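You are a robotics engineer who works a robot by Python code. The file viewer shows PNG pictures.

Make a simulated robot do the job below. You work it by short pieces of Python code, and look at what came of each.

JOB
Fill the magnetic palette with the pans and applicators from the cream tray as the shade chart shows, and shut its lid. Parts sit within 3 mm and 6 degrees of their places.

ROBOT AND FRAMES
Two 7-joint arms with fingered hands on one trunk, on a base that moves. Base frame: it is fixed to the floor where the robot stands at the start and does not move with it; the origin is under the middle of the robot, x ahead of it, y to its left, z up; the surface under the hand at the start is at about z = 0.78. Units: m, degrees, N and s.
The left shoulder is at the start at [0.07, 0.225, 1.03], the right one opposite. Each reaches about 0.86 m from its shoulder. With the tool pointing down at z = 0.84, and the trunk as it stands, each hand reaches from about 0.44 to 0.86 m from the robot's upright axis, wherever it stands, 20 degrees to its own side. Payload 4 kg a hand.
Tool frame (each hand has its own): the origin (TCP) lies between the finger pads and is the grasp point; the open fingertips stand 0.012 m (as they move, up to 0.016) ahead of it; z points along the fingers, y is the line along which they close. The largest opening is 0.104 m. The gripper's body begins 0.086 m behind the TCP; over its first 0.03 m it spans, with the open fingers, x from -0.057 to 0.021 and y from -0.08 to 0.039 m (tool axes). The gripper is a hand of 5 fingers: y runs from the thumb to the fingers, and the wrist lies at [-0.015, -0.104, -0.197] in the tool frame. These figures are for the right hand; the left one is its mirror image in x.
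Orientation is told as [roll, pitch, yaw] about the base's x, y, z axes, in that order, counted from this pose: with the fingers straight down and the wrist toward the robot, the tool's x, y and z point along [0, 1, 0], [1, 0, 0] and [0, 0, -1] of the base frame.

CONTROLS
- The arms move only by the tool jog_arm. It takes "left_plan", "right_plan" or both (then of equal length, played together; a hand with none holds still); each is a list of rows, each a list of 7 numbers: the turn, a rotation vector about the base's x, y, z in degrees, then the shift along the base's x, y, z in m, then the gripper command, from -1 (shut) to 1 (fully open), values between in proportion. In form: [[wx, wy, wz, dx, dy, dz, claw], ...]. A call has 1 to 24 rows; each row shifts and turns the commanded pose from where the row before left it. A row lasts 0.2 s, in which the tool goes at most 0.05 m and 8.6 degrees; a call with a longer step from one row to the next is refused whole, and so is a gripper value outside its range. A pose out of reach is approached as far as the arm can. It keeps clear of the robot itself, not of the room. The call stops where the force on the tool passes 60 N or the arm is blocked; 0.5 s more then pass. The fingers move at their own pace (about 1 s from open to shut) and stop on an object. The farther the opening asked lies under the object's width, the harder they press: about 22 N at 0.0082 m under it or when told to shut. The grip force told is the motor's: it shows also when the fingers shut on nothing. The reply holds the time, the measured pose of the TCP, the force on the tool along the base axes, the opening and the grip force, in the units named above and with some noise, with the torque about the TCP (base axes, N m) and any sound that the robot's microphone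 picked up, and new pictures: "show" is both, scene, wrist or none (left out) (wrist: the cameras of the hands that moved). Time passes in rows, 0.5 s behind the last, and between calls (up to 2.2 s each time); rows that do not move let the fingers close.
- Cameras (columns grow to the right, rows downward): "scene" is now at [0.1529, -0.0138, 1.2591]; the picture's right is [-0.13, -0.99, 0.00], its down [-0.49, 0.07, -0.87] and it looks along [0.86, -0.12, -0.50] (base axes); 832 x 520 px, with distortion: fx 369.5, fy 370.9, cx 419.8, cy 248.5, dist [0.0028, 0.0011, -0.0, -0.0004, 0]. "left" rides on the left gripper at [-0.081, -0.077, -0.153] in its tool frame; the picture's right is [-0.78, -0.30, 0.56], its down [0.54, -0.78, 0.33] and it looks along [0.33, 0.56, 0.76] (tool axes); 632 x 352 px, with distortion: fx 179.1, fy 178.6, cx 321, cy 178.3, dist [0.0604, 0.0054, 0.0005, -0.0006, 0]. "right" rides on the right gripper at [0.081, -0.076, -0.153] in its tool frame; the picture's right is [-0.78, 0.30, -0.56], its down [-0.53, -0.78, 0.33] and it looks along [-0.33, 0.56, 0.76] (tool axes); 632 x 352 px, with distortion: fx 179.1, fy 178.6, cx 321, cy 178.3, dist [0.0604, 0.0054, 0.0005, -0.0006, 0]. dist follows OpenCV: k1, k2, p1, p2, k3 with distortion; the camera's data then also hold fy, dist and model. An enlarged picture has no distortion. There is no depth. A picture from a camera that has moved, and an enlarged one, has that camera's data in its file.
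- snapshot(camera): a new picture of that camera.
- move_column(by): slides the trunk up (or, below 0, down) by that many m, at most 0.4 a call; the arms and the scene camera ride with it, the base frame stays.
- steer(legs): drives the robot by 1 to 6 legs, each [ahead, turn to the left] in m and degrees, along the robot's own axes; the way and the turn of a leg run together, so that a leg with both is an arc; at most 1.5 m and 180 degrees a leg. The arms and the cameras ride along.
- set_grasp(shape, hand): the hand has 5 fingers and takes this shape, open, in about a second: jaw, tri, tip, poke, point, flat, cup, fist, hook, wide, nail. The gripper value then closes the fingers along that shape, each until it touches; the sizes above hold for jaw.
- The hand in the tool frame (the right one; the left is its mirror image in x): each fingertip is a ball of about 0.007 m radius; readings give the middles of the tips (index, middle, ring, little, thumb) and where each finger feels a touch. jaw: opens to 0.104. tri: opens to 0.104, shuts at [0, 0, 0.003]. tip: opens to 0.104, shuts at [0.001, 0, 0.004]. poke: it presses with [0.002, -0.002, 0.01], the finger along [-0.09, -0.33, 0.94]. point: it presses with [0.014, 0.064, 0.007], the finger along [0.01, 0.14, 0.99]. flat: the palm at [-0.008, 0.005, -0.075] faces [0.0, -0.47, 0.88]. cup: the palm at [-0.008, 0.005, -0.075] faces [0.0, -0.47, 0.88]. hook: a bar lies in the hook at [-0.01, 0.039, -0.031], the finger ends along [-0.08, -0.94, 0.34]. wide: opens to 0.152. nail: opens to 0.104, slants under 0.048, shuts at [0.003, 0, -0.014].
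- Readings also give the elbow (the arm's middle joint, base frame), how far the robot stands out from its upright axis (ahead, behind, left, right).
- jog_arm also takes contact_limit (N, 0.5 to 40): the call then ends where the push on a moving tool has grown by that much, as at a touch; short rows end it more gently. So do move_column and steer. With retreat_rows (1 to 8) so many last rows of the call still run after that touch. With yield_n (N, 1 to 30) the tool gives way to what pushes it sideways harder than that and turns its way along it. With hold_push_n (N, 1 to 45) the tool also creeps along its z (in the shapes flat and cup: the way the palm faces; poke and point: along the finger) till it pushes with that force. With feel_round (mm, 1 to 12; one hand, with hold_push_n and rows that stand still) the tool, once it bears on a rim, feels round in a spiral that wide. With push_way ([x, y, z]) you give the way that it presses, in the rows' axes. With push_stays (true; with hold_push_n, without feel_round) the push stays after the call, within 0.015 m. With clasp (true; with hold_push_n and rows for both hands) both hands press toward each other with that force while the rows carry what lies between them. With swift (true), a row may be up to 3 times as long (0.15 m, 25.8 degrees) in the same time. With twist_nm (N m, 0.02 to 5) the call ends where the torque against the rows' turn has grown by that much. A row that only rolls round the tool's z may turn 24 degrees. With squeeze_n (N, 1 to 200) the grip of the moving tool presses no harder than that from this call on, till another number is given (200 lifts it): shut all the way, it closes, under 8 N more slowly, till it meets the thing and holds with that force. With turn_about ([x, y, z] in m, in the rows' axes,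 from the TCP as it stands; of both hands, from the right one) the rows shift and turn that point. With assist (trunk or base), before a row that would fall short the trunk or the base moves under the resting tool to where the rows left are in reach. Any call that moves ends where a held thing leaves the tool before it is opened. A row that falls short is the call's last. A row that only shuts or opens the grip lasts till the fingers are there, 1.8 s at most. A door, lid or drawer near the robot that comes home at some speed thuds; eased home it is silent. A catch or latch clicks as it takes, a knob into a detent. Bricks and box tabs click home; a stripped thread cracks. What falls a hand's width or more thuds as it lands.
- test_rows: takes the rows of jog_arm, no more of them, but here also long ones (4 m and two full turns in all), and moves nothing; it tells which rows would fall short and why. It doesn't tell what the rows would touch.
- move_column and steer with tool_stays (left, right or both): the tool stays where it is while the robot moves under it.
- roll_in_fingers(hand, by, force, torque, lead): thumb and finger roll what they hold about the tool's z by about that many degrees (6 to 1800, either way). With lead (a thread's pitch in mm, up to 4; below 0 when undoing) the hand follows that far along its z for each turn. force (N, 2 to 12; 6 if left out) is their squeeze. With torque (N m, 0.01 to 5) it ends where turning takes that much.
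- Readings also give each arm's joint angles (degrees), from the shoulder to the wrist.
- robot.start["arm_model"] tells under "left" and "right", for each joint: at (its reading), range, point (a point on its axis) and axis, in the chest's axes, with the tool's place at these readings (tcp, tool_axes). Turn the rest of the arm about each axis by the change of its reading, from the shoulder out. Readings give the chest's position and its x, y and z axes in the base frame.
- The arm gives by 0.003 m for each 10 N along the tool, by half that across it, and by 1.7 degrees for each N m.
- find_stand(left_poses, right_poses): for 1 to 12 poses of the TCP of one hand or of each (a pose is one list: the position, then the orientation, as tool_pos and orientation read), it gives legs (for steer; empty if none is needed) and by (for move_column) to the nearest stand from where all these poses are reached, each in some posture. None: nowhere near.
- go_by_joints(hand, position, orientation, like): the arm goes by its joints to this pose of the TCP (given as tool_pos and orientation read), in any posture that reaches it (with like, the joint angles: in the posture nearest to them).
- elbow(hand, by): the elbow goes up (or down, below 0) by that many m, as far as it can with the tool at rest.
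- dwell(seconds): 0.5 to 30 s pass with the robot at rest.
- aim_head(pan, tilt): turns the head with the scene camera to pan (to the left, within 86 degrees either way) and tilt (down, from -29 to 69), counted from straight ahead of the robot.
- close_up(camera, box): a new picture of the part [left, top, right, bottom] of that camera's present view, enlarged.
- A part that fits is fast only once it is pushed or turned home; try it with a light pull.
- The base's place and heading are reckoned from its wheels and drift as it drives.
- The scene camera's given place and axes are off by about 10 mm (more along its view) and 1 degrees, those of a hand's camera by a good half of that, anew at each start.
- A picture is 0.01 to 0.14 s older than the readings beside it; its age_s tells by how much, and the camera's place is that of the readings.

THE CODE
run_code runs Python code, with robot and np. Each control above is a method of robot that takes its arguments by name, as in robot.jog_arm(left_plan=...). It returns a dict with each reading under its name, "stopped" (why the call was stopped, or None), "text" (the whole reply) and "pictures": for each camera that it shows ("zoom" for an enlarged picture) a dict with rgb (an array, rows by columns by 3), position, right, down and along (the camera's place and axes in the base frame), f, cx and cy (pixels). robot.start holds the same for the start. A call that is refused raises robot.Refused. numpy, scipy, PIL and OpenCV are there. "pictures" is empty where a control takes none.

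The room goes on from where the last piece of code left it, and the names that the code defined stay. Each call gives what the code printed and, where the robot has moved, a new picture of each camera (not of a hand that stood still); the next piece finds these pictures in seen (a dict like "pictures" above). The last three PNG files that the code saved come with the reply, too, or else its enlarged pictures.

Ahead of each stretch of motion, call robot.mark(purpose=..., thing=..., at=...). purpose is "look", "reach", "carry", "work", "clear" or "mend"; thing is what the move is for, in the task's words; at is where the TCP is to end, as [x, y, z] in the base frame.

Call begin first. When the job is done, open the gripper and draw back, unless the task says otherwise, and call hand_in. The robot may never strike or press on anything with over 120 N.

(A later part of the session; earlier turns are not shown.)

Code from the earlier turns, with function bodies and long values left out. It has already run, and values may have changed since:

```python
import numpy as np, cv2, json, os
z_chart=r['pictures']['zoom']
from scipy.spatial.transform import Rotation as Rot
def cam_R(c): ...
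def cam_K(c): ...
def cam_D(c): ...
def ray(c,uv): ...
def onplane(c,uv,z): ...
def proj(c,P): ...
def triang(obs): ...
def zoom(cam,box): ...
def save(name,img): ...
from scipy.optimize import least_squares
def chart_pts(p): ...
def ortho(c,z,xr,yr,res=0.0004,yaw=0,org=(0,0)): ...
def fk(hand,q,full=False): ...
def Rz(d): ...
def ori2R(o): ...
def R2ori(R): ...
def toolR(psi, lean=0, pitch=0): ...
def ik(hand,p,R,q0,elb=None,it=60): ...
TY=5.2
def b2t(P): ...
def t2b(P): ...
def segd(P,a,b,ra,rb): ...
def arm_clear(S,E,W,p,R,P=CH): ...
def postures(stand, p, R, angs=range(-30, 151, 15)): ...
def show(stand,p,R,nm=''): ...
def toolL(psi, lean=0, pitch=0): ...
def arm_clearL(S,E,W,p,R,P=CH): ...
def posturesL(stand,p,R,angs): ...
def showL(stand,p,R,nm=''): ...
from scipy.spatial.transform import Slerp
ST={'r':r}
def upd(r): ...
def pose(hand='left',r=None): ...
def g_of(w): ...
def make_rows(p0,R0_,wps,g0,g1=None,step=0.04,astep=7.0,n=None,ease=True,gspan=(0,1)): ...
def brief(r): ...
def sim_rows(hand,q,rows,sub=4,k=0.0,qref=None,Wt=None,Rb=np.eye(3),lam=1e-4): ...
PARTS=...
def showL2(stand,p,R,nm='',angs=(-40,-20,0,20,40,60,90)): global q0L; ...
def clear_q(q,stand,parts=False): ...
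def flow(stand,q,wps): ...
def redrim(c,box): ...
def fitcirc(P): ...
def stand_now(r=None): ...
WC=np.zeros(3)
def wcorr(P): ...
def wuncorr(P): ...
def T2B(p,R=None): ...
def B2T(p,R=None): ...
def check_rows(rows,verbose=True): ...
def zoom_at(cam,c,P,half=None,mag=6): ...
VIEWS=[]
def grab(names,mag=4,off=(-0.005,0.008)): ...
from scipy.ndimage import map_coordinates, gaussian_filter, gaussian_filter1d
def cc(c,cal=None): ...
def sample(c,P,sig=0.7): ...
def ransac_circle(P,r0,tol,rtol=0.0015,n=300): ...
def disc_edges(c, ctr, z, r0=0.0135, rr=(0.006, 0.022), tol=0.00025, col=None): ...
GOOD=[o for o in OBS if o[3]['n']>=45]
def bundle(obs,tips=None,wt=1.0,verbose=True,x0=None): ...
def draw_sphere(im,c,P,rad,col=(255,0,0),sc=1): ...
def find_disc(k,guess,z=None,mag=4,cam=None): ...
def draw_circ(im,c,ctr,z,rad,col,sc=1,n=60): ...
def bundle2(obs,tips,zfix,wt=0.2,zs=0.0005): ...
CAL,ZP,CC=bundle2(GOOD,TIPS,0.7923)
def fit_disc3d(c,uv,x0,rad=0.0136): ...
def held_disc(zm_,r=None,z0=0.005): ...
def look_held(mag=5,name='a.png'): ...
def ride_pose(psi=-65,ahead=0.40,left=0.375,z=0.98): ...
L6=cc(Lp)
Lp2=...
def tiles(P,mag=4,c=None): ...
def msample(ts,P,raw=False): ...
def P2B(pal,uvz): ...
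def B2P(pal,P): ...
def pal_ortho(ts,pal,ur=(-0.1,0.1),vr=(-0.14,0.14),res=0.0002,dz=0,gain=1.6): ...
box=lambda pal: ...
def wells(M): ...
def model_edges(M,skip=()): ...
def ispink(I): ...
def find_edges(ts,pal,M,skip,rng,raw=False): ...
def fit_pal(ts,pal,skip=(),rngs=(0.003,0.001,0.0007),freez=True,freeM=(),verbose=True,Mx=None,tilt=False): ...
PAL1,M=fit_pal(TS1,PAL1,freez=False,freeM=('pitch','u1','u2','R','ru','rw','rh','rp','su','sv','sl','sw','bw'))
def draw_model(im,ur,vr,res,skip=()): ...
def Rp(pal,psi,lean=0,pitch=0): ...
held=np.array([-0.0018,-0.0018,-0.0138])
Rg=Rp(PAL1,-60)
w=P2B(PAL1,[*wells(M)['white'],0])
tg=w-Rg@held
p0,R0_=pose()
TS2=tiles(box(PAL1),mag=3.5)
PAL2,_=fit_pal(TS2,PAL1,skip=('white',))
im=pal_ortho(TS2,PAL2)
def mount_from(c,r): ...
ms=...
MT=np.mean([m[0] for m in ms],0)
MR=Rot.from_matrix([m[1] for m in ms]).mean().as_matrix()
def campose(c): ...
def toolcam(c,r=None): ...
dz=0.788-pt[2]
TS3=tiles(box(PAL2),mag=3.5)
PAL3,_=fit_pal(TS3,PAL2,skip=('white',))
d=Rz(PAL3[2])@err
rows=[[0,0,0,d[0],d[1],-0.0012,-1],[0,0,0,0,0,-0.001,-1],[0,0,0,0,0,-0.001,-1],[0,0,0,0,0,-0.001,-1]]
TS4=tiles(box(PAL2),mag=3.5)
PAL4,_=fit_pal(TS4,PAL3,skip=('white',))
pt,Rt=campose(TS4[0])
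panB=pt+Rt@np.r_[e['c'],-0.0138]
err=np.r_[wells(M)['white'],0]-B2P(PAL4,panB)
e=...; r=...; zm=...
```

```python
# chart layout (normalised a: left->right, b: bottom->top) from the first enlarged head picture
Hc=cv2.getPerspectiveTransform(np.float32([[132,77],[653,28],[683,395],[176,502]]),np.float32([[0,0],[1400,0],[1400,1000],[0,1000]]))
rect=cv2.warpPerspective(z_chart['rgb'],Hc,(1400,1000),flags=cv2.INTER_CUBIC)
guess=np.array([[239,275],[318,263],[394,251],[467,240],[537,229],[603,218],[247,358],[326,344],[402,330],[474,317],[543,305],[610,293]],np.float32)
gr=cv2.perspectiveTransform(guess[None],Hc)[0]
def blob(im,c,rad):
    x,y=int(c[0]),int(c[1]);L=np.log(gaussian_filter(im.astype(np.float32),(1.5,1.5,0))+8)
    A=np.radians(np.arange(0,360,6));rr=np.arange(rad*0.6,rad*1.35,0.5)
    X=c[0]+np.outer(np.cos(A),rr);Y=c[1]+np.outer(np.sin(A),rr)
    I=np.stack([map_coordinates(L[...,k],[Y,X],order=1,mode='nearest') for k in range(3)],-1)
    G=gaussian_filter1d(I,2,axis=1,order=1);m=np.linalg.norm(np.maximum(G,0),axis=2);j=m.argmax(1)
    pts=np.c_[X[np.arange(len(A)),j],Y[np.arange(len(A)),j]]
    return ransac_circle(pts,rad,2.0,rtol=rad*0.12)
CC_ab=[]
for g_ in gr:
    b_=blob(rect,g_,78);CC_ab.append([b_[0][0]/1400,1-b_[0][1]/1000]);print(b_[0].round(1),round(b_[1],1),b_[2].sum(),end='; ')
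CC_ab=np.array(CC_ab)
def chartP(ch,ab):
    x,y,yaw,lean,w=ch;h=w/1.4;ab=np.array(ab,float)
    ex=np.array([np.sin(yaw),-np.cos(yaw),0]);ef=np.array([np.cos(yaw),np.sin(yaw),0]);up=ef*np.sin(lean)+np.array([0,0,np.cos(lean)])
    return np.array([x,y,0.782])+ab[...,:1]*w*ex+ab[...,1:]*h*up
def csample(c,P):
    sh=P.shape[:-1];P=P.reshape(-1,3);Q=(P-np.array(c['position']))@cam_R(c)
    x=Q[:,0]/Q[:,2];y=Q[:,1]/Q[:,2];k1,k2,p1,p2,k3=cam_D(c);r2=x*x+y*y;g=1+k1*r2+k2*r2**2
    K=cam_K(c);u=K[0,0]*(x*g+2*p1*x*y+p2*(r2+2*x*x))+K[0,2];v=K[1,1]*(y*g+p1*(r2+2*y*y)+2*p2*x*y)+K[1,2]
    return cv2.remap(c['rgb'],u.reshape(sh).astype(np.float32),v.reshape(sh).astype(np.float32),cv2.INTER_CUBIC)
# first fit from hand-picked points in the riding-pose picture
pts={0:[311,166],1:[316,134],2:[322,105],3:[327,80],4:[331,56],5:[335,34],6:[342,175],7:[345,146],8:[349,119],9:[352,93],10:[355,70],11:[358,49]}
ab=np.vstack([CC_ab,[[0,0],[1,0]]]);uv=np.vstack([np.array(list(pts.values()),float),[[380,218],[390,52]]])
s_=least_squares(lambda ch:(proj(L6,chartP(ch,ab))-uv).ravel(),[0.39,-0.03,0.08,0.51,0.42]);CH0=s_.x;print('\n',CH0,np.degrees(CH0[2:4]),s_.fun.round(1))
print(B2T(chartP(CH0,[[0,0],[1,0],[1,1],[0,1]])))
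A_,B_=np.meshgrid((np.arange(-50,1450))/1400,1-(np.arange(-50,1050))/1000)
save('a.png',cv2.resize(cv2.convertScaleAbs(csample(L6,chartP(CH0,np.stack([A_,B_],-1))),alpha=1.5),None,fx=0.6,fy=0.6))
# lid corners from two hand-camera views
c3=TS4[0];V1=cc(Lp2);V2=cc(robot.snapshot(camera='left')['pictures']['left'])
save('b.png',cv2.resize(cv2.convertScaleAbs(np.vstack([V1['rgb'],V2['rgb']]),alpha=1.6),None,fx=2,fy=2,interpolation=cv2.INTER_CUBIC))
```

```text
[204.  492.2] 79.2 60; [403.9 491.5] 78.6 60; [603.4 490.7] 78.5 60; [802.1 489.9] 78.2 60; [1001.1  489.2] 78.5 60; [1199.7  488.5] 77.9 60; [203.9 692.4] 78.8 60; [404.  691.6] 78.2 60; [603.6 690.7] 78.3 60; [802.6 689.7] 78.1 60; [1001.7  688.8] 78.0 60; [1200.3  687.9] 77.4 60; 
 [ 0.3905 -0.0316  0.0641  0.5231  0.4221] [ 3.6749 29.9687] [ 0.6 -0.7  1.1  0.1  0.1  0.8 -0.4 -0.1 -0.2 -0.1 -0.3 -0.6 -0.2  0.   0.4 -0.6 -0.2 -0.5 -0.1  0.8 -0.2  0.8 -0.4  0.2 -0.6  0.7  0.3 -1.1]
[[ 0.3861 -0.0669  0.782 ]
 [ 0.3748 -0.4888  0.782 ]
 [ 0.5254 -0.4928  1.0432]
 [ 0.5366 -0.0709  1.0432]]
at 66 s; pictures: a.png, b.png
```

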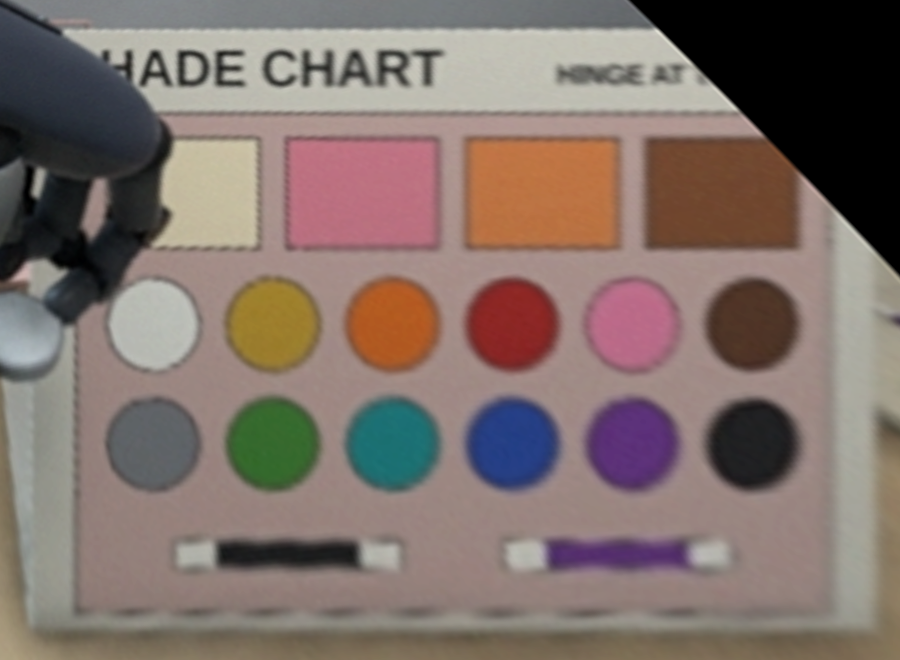

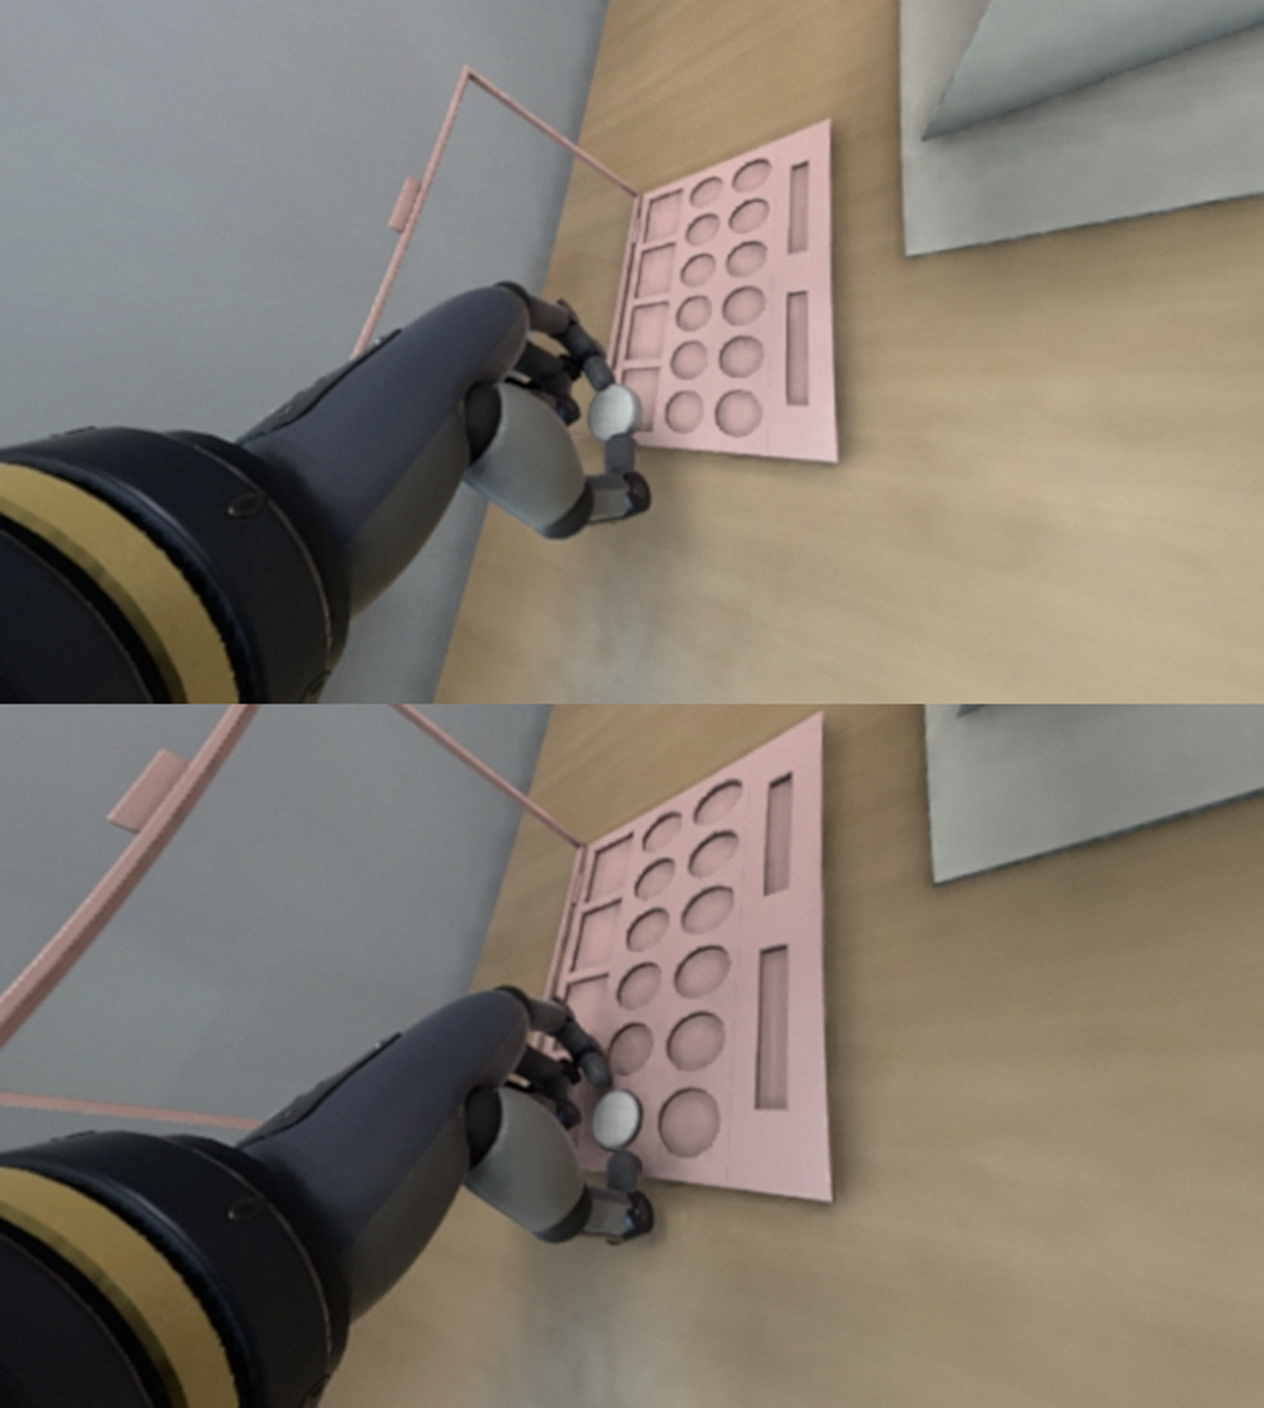

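```python
def ray_pal(c,uv,pal,axis,val):
    o=B2P(pal,c['position']);d=ray(c,uv)@Rz(pal[2]);t=(val-o[axis])/d[:,axis];return o+d*t[:,None]
print('lid TR',ray_pal(V1,[[466/2,70/2],[638/2,196/2]],PAL1,1,-0.1235))
print('lid right bar V2',ray_pal(V2,[[398/2,(706-704)/2],[582/2,(845-704)/2]],PAL4,1,-0.1235))
print('lid left bar V2',ray_pal(V2,[[0,(1098-704)/2],[260/2,(1123-704)/2]],PAL4,1,0.1235))
for a,b in (([407,178],[163,750]),([388,228],[107,821])):
    P,e_=triang([(V1,np.array(a)/2),(V2,(np.array(b)-[0,704])/2)]);print('tab',B2P(PAL4,P),e_)
print('foot corner',B2T(onplane(V1,[[906/2,256/2],[922/2,138/2]],0.782)))
def chart_fit(c,ch,free=(0,1,2),ids=range(12),verbose=True,its=2):
    ch=np.array(ch,float)
    for it in range(its):
        A_,B_=np.meshgrid(np.arange(0,1400,2)/1400,1-np.arange(300,900,2)/1000)
        im=csample(c,chartP(ch,np.stack([A_,B_],-1)));obs=[];abs_=[]
        for i in ids:
            g_=[CC_ab[i,0]*700,((1-CC_ab[i,1])*1000-300)/2]
            if i in (0,4): continue   # white and pink have no dark-to-light edge
            b_=blob(im,g_,39)
            if b_ is None or b_[2].sum()<38: continue
            obs.append(proj(c,chartP(ch,[[b_[0][0]/700,1-(b_[0][1]*2+300)/1000]]))[0]);abs_.append(CC_ab[i])
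        if len(obs)<4: print('chart: too few',len(obs));return None
        def f(x):
            c2=ch.copy();c2[list(free)]=x;return (proj(c,chartP(c2,np.array(abs_)))-np.array(obs)).ravel()
        s_=least_squares(f,ch[list(free)],loss='soft_l1');ch[list(free)]=s_.x
    if verbose: print('chart fit n',len(obs),'rms px %.2f'%np.sqrt(np.mean(s_.fun**2)),ch.round(4))
    return ch
CH1=chart_fit(L6,CH0)
# map in table frame, tied to the present odometry frame (WC=0)
CHT=np.r_[B2T([CH1[0],CH1[1],0])[:2],CH1[2]-np.radians(TY),CH1[3:]]
CH=chartP(CHT,np.array([[a,b] for b in np.linspace(0,1.01,16) for a in np.linspace(-0.005,1.005,44)]))
PALT=np.r_[B2T([0.7012,-0.005,0])[:2],4.98-TY,0.7922];print(CHT,PALT)
```

```text
lid TR [[ 0.1384 -0.1235  0.1574]
 [ 0.089  -0.1235  0.0019]]
lid right bar V2 [[ 0.1264 -0.1235  0.1182]
 [ 0.0865 -0.1235  0.004 ]]
lid left bar V2 [[0.0552 0.1235 0.1477]
 [0.0255 0.1235 0.1193]]
tab [ 0.1457 -0.0217  0.166 ] [array([ 0.3, -0.6]), array([-0.3,  1. ])]
tab [0.1444 0.0183 0.1659] [array([ 0.1, -0.3]), array([-0.2,  0.6])]
foot corner [[ 0.5765 -0.071   0.782 ]
 [ 0.5642 -0.1559  0.782 ]]
chart fit n 10 rms px 0.06 [ 0.3914 -0.0317  0.0602  0.5231  0.4221]
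[ 0.3869 -0.067  -0.0306  0.5231  0.4221] [ 0.6979 -0.0685 -0.22    0.7922]
at 66 s; pictures: none, as the robot has not moved
```

```python
TRAY={k:B2T([*CC[k],0])[:2] for k in CC if k!='white'}
for k,vi in (('red',0),('black',1)):
    if k not in TRAY:
        z=VIEWS[vi]['z'][k];e=disc_edges(cc(z),T2B([PARTS[k][0]-0.018,PARTS[k][1]+0.012,0]),ZP);TRAY[k]=B2T([*e['c'],0])[:2]
print({k:v.round(4) for k,v in TRAY.items()})
DONE=['white']
GO=g_of(0.042);LANE=0.028
def slerp(Ra,Rb,t): return Slerp([0,1],Rot.from_matrix([Ra,Rb]))(t).as_matrix()
def jog(rows,**kw):
    r=upd(robot.jog_arm(left_plan=rows,**kw));return r
def sounds(r): return [l for l in r['text'].split('\n') if any(w in l.lower() for w in('sound','click','thud','heard','crack'))]
def short(r): print('  t',r['time'],'stop:',r['stopped'],'p',r['left_tool_pos'],r['left_orientation'],'F',r['left_wrist_force'],'w',r['left_width'],'q',r['left_joint angles'],sounds(r) or '')
def drive(vt,purpose,thing):
    u,v,h,_=stand_now();L=v-vt;eu=u-LANE;eh=np.radians(h+90)
    D=np.radians(np.linspace(-4,4,161));cost=(eu+L*(eh+D/2))**2+(0.5*(eh+D))**2;d=np.degrees(D[cost.argmin()])
    if abs(d)<0.35: d=0.0
    q=ST['r']['left_joint angles'];cl=min(clear_q(q,[u+(v-x)*(eh+np.radians(d)/2*(v-x)/L),x,h,1.3])[0] for x in np.linspace(v,vt,12))
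    print('drive from',np.round([u,v,h],3),'leg',round(L,3),round(d,2),'clear %.0f'%(cl*1000))
    assert cl>0.025 and vt>=-0.475
    robot.mark(purpose=purpose,thing=thing,at=(pose()[0]+Rz(ST['r']['robot x, y, heading'][2])@np.array([L,0,0])).tolist())
    r=upd(robot.steer(legs=[[float(L),float(d)]]));print('  t',r['time'],r['stopped'],'stand',np.round(stand_now(),3),'w',r['left_width'],sounds(r) or '');return r
def leave_palette(g0,g1,psi=-60,thing='',lift=0.03,way=None,ahead=0.40):
    p0,R0_=pose();pr,Rr=ride_pose(psi,ahead=ahead);pt=B2T(p0)
    wps=[(p0+[0,0,lift],R0_)]
    for P,t in (way or [([0.63,max(pt[1]+0.03,0.03),0.90],0.6),([0.52,0.04,0.96],1.0)]): wps.append((T2B(P),slerp(R0_,Rr,t)))
    wps.append((pr,Rr));rows=make_rows(p0,R0_,wps,g0,g1,gspan=(0.2,0.7));m=check_rows(rows);assert m>0.015
    robot.mark(purpose='clear',thing=thing,at=pr.tolist());r=jog(rows);short(r);return r
leave_palette(g_of(0.036),GO,thing='white round pan in its well')
zs=zoom('scene',[320,180,460,280]);save('a.png',cv2.convertScaleAbs(zs['rgb'],alpha=1.4))
drive(-0.45,'reach','gold round pan in the cream tray')
```

```text
{'blue': array([ 0.5307, -0.9329]), 'brown': array([ 0.4683, -0.9364]), 'gold': array([ 0.7137, -0.8452]), 'green': array([ 0.5592, -0.8645]), 'grey': array([ 0.6642, -0.9228]), 'orange': array([ 0.4835, -0.8719]), 'pink': array([ 0.5873, -0.9312]), 'purple': array([ 0.6216, -0.7873]), 'red': array([ 0.7133, -0.6765]), 'teal': array([ 0.4627, -0.8181]), 'black': array([ 0.5901, -0.6814])}
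rows 12 clear [320. 188.  85. 119.  34. 101.] swivel end 15 q end [ -5.  13.  20. 135.   5. -98.  17.]
  t 68.4 stop: None p [0.4054, -0.005, 0.9784] [0.2, 0.2, -54.8] F [0.2, 0.5, -0.1] w 0.0424 q [-4.7, 12.4, 20.2, 134.7, 4.4, -98.4, 16.8] 
drive from [  0.028   0.359 -90.2  ] leg 0.809 0.0 clear 41
  t 72.5 None stand [  0.024  -0.463 -90.      1.299] w 0.0424
at 73 s; pictures: scene, right, left, a.png
```

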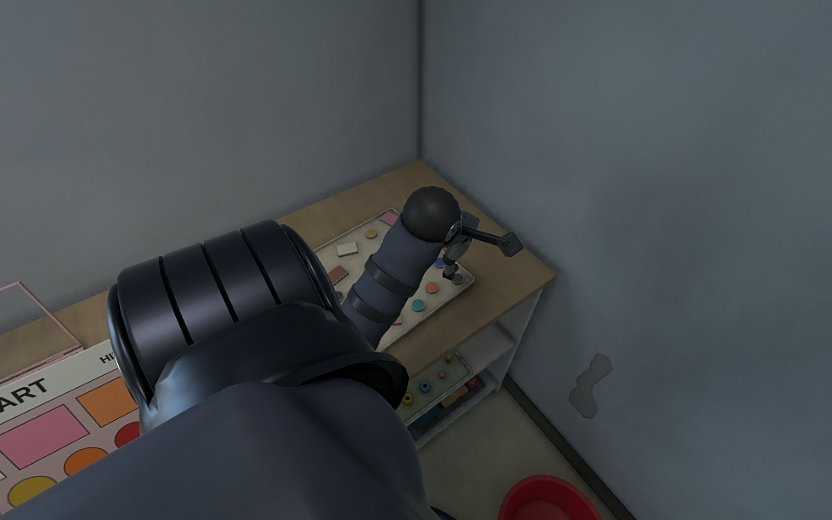

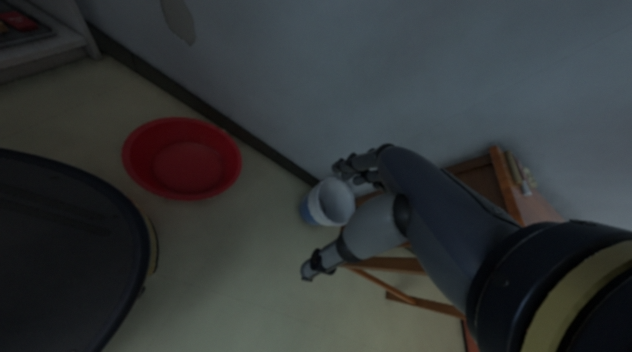

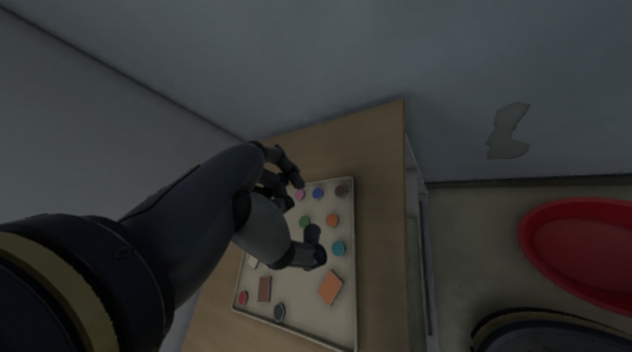

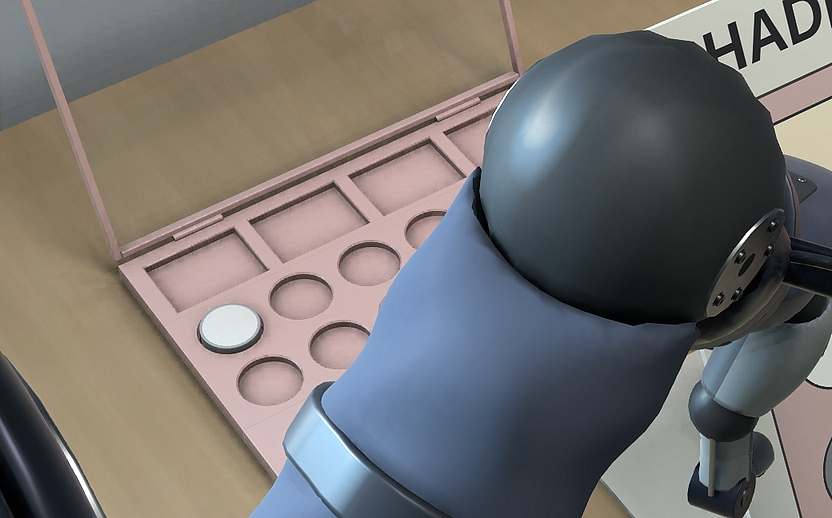

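```python
def set_wc(Pb,Pt):
    # rigid map so that odometry points Pb land on table points Pt
    global WC
    Pb=np.array(Pb)[:,:2];Pw=t2b(np.c_[np.array(Pt)[:,:2],np.zeros(len(Pt))])[:,:2]
    a,b=Pb-Pb.mean(0),Pw-Pw.mean(0)
    yaw=np.degrees(np.arctan2((a[:,0]*b[:,1]-a[:,1]*b[:,0]).sum(),(a*b).sum())) if np.abs(a).max()>0.04 else WC[2]
    t=Pw.mean(0)-(Rz(yaw)[:2,:2]@Pb.mean(0));old=stand_now();WC=np.r_[t,yaw]
    res=B2T(np.c_[Pb,np.zeros(len(Pb))])[:,:2]-np.array(Pt)[:,:2]
    print('  stand',np.round(stand_now()[:3],4),'change',np.round(np.array(stand_now())-old,4)[:3],'res mm',np.round(np.linalg.norm(res,axis=1)*1e3,1))
    return res
def loc_tray(mag=5):
    c=robot.snapshot(camera='left')['pictures']['left'];found={}
    shift=np.zeros(2)
    for k in [k for k in ('teal','orange','blue','brown','green','red','pink','purple','gold','grey','black') if k not in DONE]:
        P=T2B([*TRAY[k],ZP]);uv=proj(cc(c),P)[0]
        if not(10<uv[0]<622 and 10<uv[1]<342): continue
        z=cc(zoom_at('left',cc(c),P+[*shift,0],mag=mag))
        for o in ([(0,0)] if found else [(0,0),(.008,0),(-.008,0),(0,.008),(0,-.008),(.008,.008),(-.008,.008),(.008,-.008),(-.008,-.008)]):
            e=disc_edges(z,P[:2]+shift+o,ZP)
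            if e and e['n']>=45: found[k]=e['c'];shift=e['c']-P[:2] if len(found)==1 else shift;break
    print('  found',list(found))
    if found: set_wc(list(found.values()),[TRAY[k] for k in found])
    return found
PANOFF=np.array([-0.0012,-0.0007,0])
ZG=0.7785
def hover_round(k,psi,via=None,h=0.016):
    p0,R0_=pose();P,Rg=T2B([*TRAY[k],ZG+h],toolL(psi));tg=P-Rg@PANOFF
    mid=tg+(p0-tg)*np.array([0.15,0.15,0])+[0,0,0.06]
    rows=make_rows(p0,R0_,(via or [])+[(mid,slerp(R0_,Rg,0.9)),(tg,Rg)],GO);m=check_rows(rows)
    if m<0.012: print('too tight');return None
    robot.mark(purpose='reach',thing=k+' round pan in the cream tray',at=(tg-[0,0,h]).tolist())
    r=jog(rows);short(r);return measure_round(k)
def measure_round(k,name='a.png'):
    c=robot.snapshot(camera='left')['pictures']['left'];P=T2B([*TRAY[k],ZP]);zm=zoom_at('left',cc(c),P,mag=5)
    save(name,cv2.convertScaleAbs(zm['rgb'],alpha=1.8))
    e=disc_edges(cc(zm),P,ZP)
    if e is None or e['n']<35: print('  pan not found',e and e['n']);return None
    pt,Rt=campose(zm);off=Rt.T@(np.r_[e['c'],ZP]-pt);d=(np.r_[e['c'],0]-Rt@(PANOFF+[0,0,0])-pt)[:2]
    print('  pan in tool mm',(off*1e3).round(1),'r',round(e['r']*1e3,2),'n',e['n'],'corr',(d*1e3).round(1));return d,off[2]
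loc_tray()
m_=hover_round('gold',-30)
```

```text
found ['teal', 'orange', 'blue', 'brown', 'green', 'red', 'pink', 'black']
  stand [  0.0225  -0.4608 -90.4456] change [-0.0014  0.002  -0.4456] res mm [0.3 0.3 0.4 0.5 0.2 1.5 0.5 1. ]
rows 11 clear [ 51.  55. 226. 261. 335. 307.] swivel end 19 q end [  4.  26.  43.  69.   5. -54.  17.]
  t 75.3 stop: None p [0.7932, -0.7709, 0.7946] [0.0, 0.1, -24.2] F [-0.5, -0.5, -0.7] w 0.0424 q [4.2, 25.8, 43.5, 68.6, 5.4, -54.3, 16.7] 
  pan in tool mm [-3.7 -0.9  3.1] r 13.54 n 72 corr [-1.2 -2.2]
at 75 s; pictures: scene, left, a.png
```

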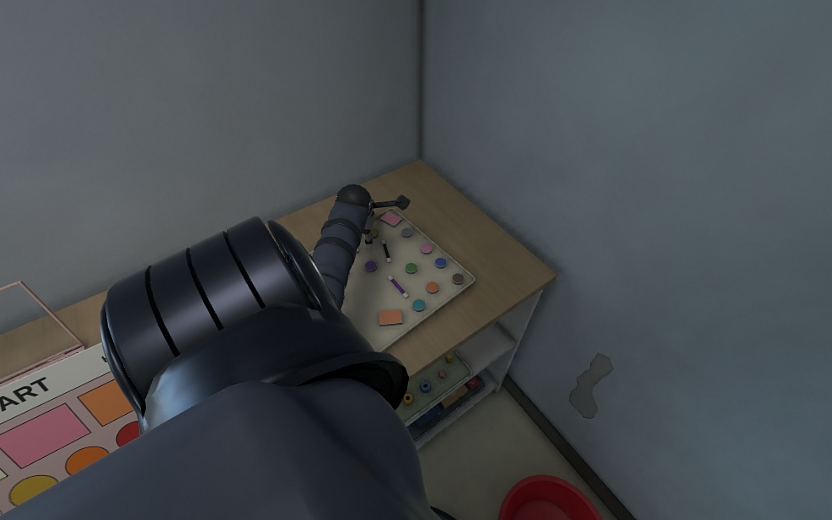

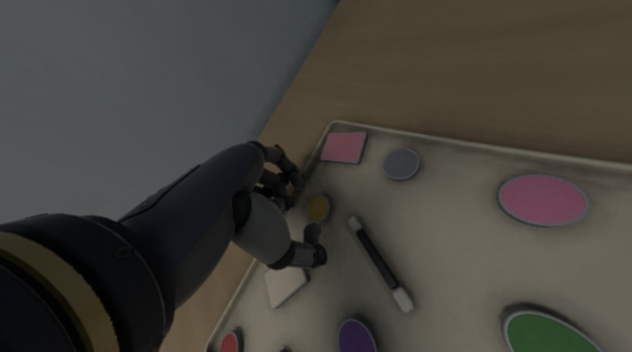

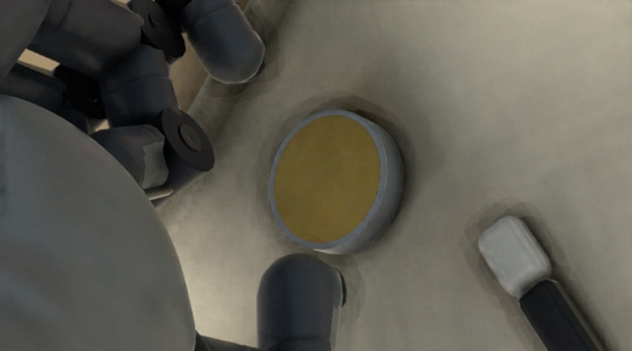

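```python
def descend_round(k,m_):
    d,zt=m_;dz=-(zt+0.0130)
    rows=[[0,0,0,d[0]*.7,d[1]*.7,dz*0.3,GO],[0,0,0,d[0]*.3,d[1]*.3,dz*0.3,GO],[0,0,0,0,0,dz*0.25,GO],[0,0,0,0,0,dz*0.15,GO]]
    r=jog(rows,contact_limit=3);short(r);return measure_round(k)
def close_nails(sq=5,g=GO,corr=(0,0)):
    r=jog([[0,0,0,corr[0],corr[1],0,g],[0,0,0,0,0,0,g],[0,0,0,0,0,0,-1],[0,0,0,0,0,0,-1]],squeeze_n=sq,hold_push_n=3);short(r);print('  tips',r['left_fingertips'][0],r['left_fingertips'][4],'touch',r.get('left_touch'));return r
def lift_to_ride(thing,psi=-60,via=None,ahead=0.40):
    p0,R0_=pose();pr,Rr=ride_pose(psi,ahead=ahead);p1=p0+[0,0,0.016]
    wps=[(p1+(pr-p1)*np.array([0.12,0.12,0.3]),slerp(R0_,Rr,0.15))]+(via or [])+[(pr,Rr)]
    rows=[[0,0,0,0,0,0.008,-1]]*2+make_rows(p1,R0_,wps,-1);m=check_rows(rows);assert m>0.008
    robot.mark(purpose='carry',thing=thing,at=pr.tolist());r=jog(rows);short(r);print('  touch',r.get('left_touch'));return r
m2=descend_round('gold',m_)
if m2 is not None and np.linalg.norm(m2[0])<0.002 and m2[1]<-0.011:
    close_nails()
    zm=look_held(name='b.png');x,e=held_disc(zm,z0=-0.0142)
```

```text
t 76.6 stop: None p [0.7912, -0.7737, 0.7805] [-0.2, -0.2, -24.1] F [-0.6, -0.4, 2.3] w 0.0424 q [4.9, 25.5, 42.9, 65.8, 4.6, -51.5, 17.0] 
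  pan in tool mm [ -0.7  -0.5 -11.3] r 13.52 n 72 corr [0.3 0.4]
  t 78.8 stop: None p [0.7902, -0.7742, 0.7786] [-0.2, -0.2, -24.1] F [-0.4, 0.4, 3.4] w 0.0239 q [5.1, 25.5, 42.8, 65.1, 4.6, -50.9, 17.1] 
  tips [-0.0028, 0.02, -0.014] [-0.0022, -0.021, -0.0149] touch [[-0.003, 0.0147, -0.0117], None, None, None, [-0.0018, -0.0157, -0.0129]]
flat fit [-1.06 -0.93] r 13.48 n 62 | 3d [ -0.35  -0.22 -13.04] tilt deg [ 0.2 -0.2] rms 0.07
at 79 s; pictures: scene, left, a.png, b.png
```

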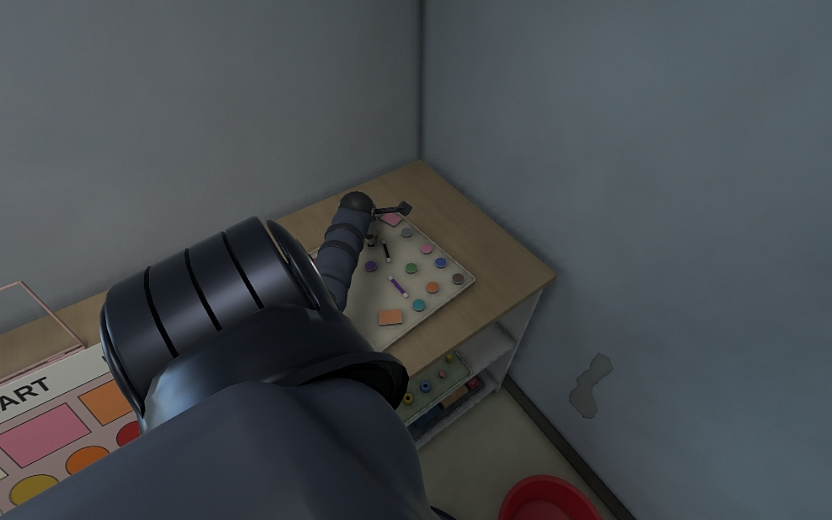

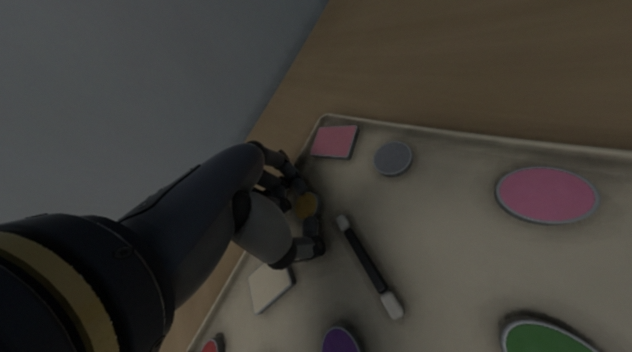

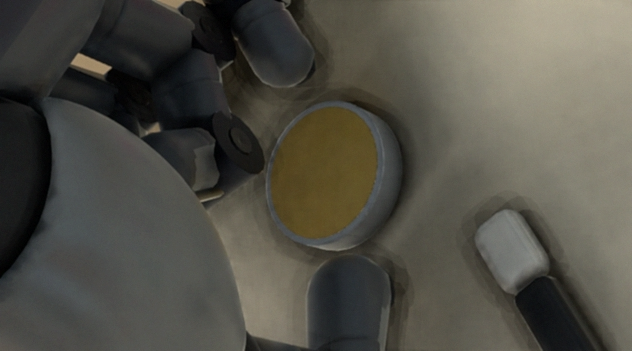

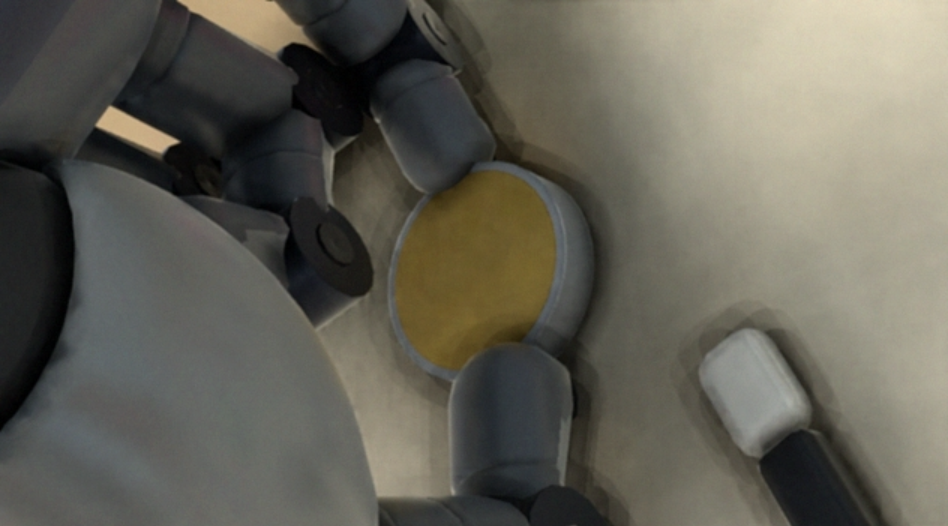

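```python
def drive(vt,purpose,thing):
    u,v,h,_=stand_now();L=v-vt;eu=u-LANE;eh=np.radians(h+90)
    D=np.radians(np.linspace(-4,4,161));cost=(eu+L*(eh+D/2))**2+(0.5*(eh+D))**2;d=np.degrees(D[cost.argmin()])
    if abs(d)<0.35: d=0.0
    q=ST['r']['left_joint angles'];cl=min(clear_q(q,[u+(v-x)*(eh+np.radians(d)/2*(v-x)/L),x,h,ST['r']['chest position'][2]])[0] for x in np.linspace(v,vt,12))
    print('drive from',np.round([u,v,h],3),'leg',round(L,3),round(d,2),'clear %.0f'%(cl*1000))
    assert cl>0.02 and vt>=-0.48
    robot.mark(purpose=purpose,thing=thing,at=(pose()[0]+Rz(ST['r']['robot x, y, heading'][2])@np.array([L,0,0])).tolist())
    r=upd(robot.steer(legs=[[float(L*0.99),float(d)]]));print('  t',r['time'],r['stopped'],'stand',np.round(stand_now(),3),'w',r['left_width'],sounds(r) or '');return r
def holding(r=None):
    t=(r or ST['r']).get('left_touch');return bool(t and t[0] is not None and t[4] is not None)
def loc_chart():
    c=cc(robot.snapshot(camera='left')['pictures']['left'])
    ch=np.r_[T2B([CHT[0],CHT[1],0])[:2],CHT[2]+np.radians(TY-WC[2]),CHT[3:]]
    for o in ((0,0),(0,0.01),(0,-0.01),(0.01,0),(-0.01,0)):
        f_=chart_fit(c,ch+np.r_[o,0,0,0],verbose=False)
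        if f_ is not None: break
    if f_ is None: return None
    ab=[[0,0],[1,0]];set_wc(chartP(f_,ab),chartP(CHT,ab));return f_
def pal_now(): return np.r_[T2B([PALT[0],PALT[1],0])[:2],PALT[2]+TY-WC[2],PALT[3]]
HELD=np.array([-0.0006,-0.0007,-0.0138])
def hover_well(k,psi,h=0.012,way=None):
    pal=pal_now();Rg=Rp(pal,psi);w=P2B(pal,[*wells(M)[k],0]);tg=w-Rg@HELD*[1,1,0];tg[2]=0.7855+h
    p0,R0_=pose();wt=B2T(tg)
    way=way or [([0.52,0.04,0.96],0.1),([0.64,max(wt[1]+0.03,0.0),0.885],0.7)]
    wps=[(T2B(P),slerp(R0_,Rg,t)) for P,t in way]+[(tg+[0,0,0.025],Rg),(tg,Rg)]
    rows=make_rows(p0,R0_,wps,-1);m=check_rows(rows)
    if m<0.012: print('too tight');return None
    robot.mark(purpose='carry',thing=k+' round pan to its well',at=(tg-[0,0,h]).tolist())
    r=jog(rows);short(r);return measure_well(k,pal,rngs=(0.006,0.003,0.001,0.0007))
def measure_well(k,pal,rngs=(0.002,0.001,0.0007),name='b.png'):
    ts=tiles(box(pal),mag=3.5);pal,_=fit_pal(ts,pal,skip=tuple(DONE)+(k,),rngs=rngs)
    zm=look_held(name=None);save(name,cv2.resize(cv2.convertScaleAbs(zm['rgb'],alpha=1.4),None,fx=1.5,fy=1.5));res=held_disc(zm,z0=HELD[2])
    if res is None: return None
    pt,Rt=campose(ts[0]);panB=pt+Rt@np.r_[res[1]['c'],HELD[2]]
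    err=np.r_[wells(M)[k],0]-B2P(pal,panB);print('  pan->well mm',(err*1000).round(2));measure_well.ts=ts
    return pal,err
r=lift_to_ride('gold round pan to its well')
if holding():
    drive(0.35,'carry','gold round pan to its well')
    if loc_chart() is not None and holding():
        mw=hover_well('gold',-60)
```

```text
rows 13 clear [ 49.  53. 224. 259. 335. 306.] swivel end 15 q end [ -5.  12.  20. 135.   4. -98.  17.]
  t 81.8 stop: None p [0.4775, -0.8227, 0.9759] [0.5, 0.2, -54.9] F [-0.1, 0.9, 0.9] w 0.0235 q [-4.2, 12.1, 19.5, 133.9, 3.5, -97.8, 16.6] 
  touch [[-0.0017, 0.0133, -0.0138], None, None, None, [-0.0013, -0.0154, -0.0122]]
drive from [  0.023  -0.46  -90.346] leg -0.81 0.0 clear 46
  t 86.2 None stand [  0.035   0.347 -90.446   1.301] w 0.0235 
  stand [  0.0246   0.3444 -90.3671] change [-0.01   -0.0029  0.0785] res mm [0. 0.]
rows 12 clear [287. 148.  85.  77.  34.  96.] swivel end 30 q end [ -5.  31.  46.  68.  40. -53. -25.]
  t 89.1 stop: None p [0.716, 0.0619, 0.7978] [-0.1, 0.1, -54.6] F [0.1, 0.1, -0.6] w 0.0243 q [-5.5, 31.5, 45.1, 68.0, 40.1, -53.2, -24.1] 
pal [0.7056 0.0025 5.5116 0.7925] n 423 inl 390 mad mm 0.076
flat fit [-1.51 -1.93] r 13.58 n 64 | 3d [ -0.37  -0.93 -11.94] tilt deg [0.  3.1] rms 0.127
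  pan->well mm [ -0.83   0.91 -19.68]
at 89 s; pictures: scene, right, left, b.png
```

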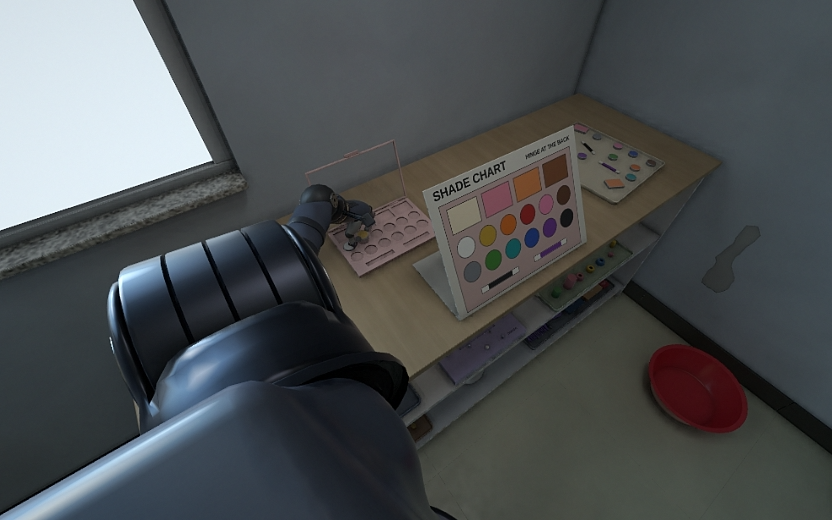

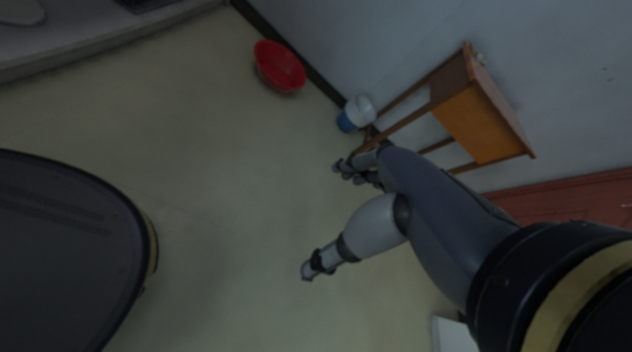

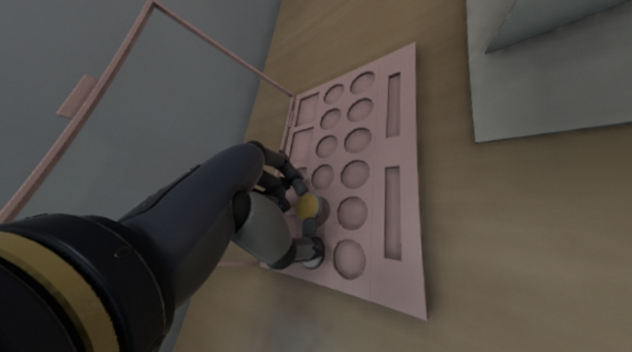

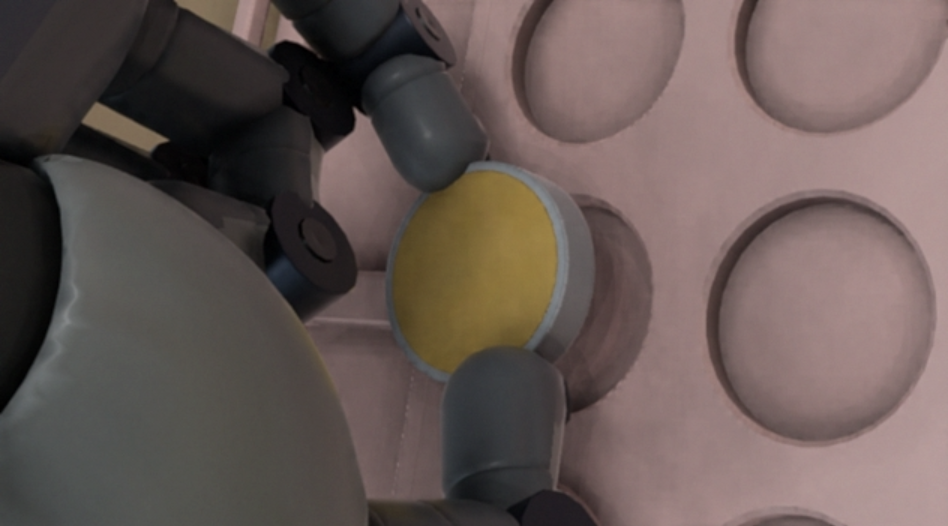

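```python
def refine_disc(c,x,rad=0.0135,its=2,minc=6):
    # x: centre(3)+tilt(2); half-level crossing between powder and rim colours
    for it in range(its):
        n=np.array([x[3],x[4],1.]);n/=np.linalg.norm(n);a=np.cross([0,1,0],n);a/=np.linalg.norm(a);b=np.cross(n,a)
        A=np.radians(np.arange(0,360,3));rr=np.arange(-0.0012,0.00101,0.00002);D=np.outer(np.cos(A),a)+np.outer(np.sin(A),b)
        P=x[:3]+D[:,None,:]*(rad+rr)[None,:,None];I=sample(c,P);pts=[]
        ins=I[:,(rr>-0.0011)&(rr<-0.0006)].mean(1);out=I[:,(rr>0.00055)&(rr<0.0009)].mean(1)
        med=np.nanmedian(ins,0);ch=lambda v:v/v.sum(-1,keepdims=True)
        for i in range(len(A)):
            dv=out[i]-ins[i];L=np.linalg.norm(dv)
            if not L>minc or np.abs(ch(ins[i])-ch(med)).max()>0.04 or ins[i].sum()<0.55*med.sum(): continue
            s_=(I[i]-ins[i])@dv/L**2-0.5;j=np.where((s_[:-1]<0)&(s_[1:]>=0)&(np.abs(rr[:-1])<0.0006))[0]
            if len(j)==1: j=j[0];pts.append(P[i,j]+(P[i,j+1]-P[i,j])*(-s_[j])/(s_[j+1]-s_[j]))
        if len(pts)<20: return None
        uv=proj(c,np.array(pts));d=ray(c,uv);p=np.array(c['position'])
        def f(y):
            n=np.array([y[3],y[4],1.]);n/=np.linalg.norm(n);t=((y[:3]-p)@n)/(d@n)
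            return (np.linalg.norm(p+d*t[:,None]-y[:3],axis=1)-rad)/0.00005
        s_=least_squares(f,x,loss='cauchy',x_scale=[.001,.001,.001,.02,.02]);x=s_.x
    inl=np.abs(s_.fun)<2.5
    return x,uv[inl],np.median(np.abs(s_.fun))*0.05
for vi,k,z,e in GOOD:
    if vi in (1,3,4) or k=='white':
        o=refine_disc(cc(z),np.r_[CC[k],ZP,0,0])
        if o: print(vi,k,'r at plane %.3f'%(fitcirc(onplane(cc(z),o[1],ZP))[1]*1e3),len(o[1]),round(o[2],3),np.degrees(o[0][3:]).round(1),end=' | ')
zm=look_held(name=None,mag=6);t=toolcam(zm);e=disc_edges(t,[0,0],-0.0138,tol=0.0005)
o=refine_disc(t,np.r_[e['c'],-0.0138,0,0],its=3);print('\nheld',o[0][:3]*1e3,np.degrees(o[0][3:]),len(o[1]),o[2])
```

```text
0 white r at plane 13.583 120 0.02 [-0.2 -0.1] | 1 white r at plane 14.017 101 0.037 [-4.   4.3] | 1 gold r at plane 13.243 120 0.032 [ 1.  -0.5] | 1 orange r at plane 13.548 120 0.012 [0.7 0.2] | 1 pink r at plane 13.893 76 0.039 [-2.1 -0.1] | 1 brown r at plane 13.608 120 0.016 [0.3 0. ] | 1 grey r at plane 14.232 74 0.044 [-1.5  0.5] | 1 green r at plane 13.500 120 0.025 [ 1.3 -0.1] | 1 teal r at plane 13.608 120 0.013 [-0.1  0.2] | 1 blue r at plane 13.517 120 0.02 [ 1.2 -0.2] | 1 purple r at plane 13.439 119 0.028 [ 1.4 -0.7] | 3 gold r at plane 13.416 120 0.018 [-0.   0.1] | 3 orange r at plane 13.594 120 0.015 [-0.2  0. ] | 3 pink r at plane 13.551 120 0.013 [0.1 0.1] | 3 brown r at plane 13.618 120 0.016 [0.  0.1] | 3 grey r at plane 13.641 119 0.024 [-0.2 -0.1] | 3 green r at plane 13.594 120 0.015 [-0.1 -0.1] | 3 teal r at plane 13.580 120 0.015 [-0.7  0.9] | 3 blue r at plane 13.607 120 0.015 [-0.1  0.1] | 4 gold r at plane 13.431 120 0.014 [ 0.2 -0.1] | 4 orange r at plane 13.614 120 0.013 [-0.1  0. ] | 4 pink r at plane 13.543 120 0.018 [ 0.2 -0.1] | 4 brown r at plane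 13.633 120 0.015 [0.1 0.1] | 4 grey r at plane 13.646 120 0.021 [-0.  -0.1] | 4 green r at plane 13.614 120 0.016 [-0.1 -0. ] | 4 teal r at plane 13.597 120 0.014 [-0.6  0.5] | 4 blue r at plane 13.624 120 0.017 [-0.   0.1] | 
held [ -1.5022  -2.0484 -13.778 ] [0.0135 3.2269] 96 0.01870562555166856
at 89 s; pictures: 248_zoom.png
```

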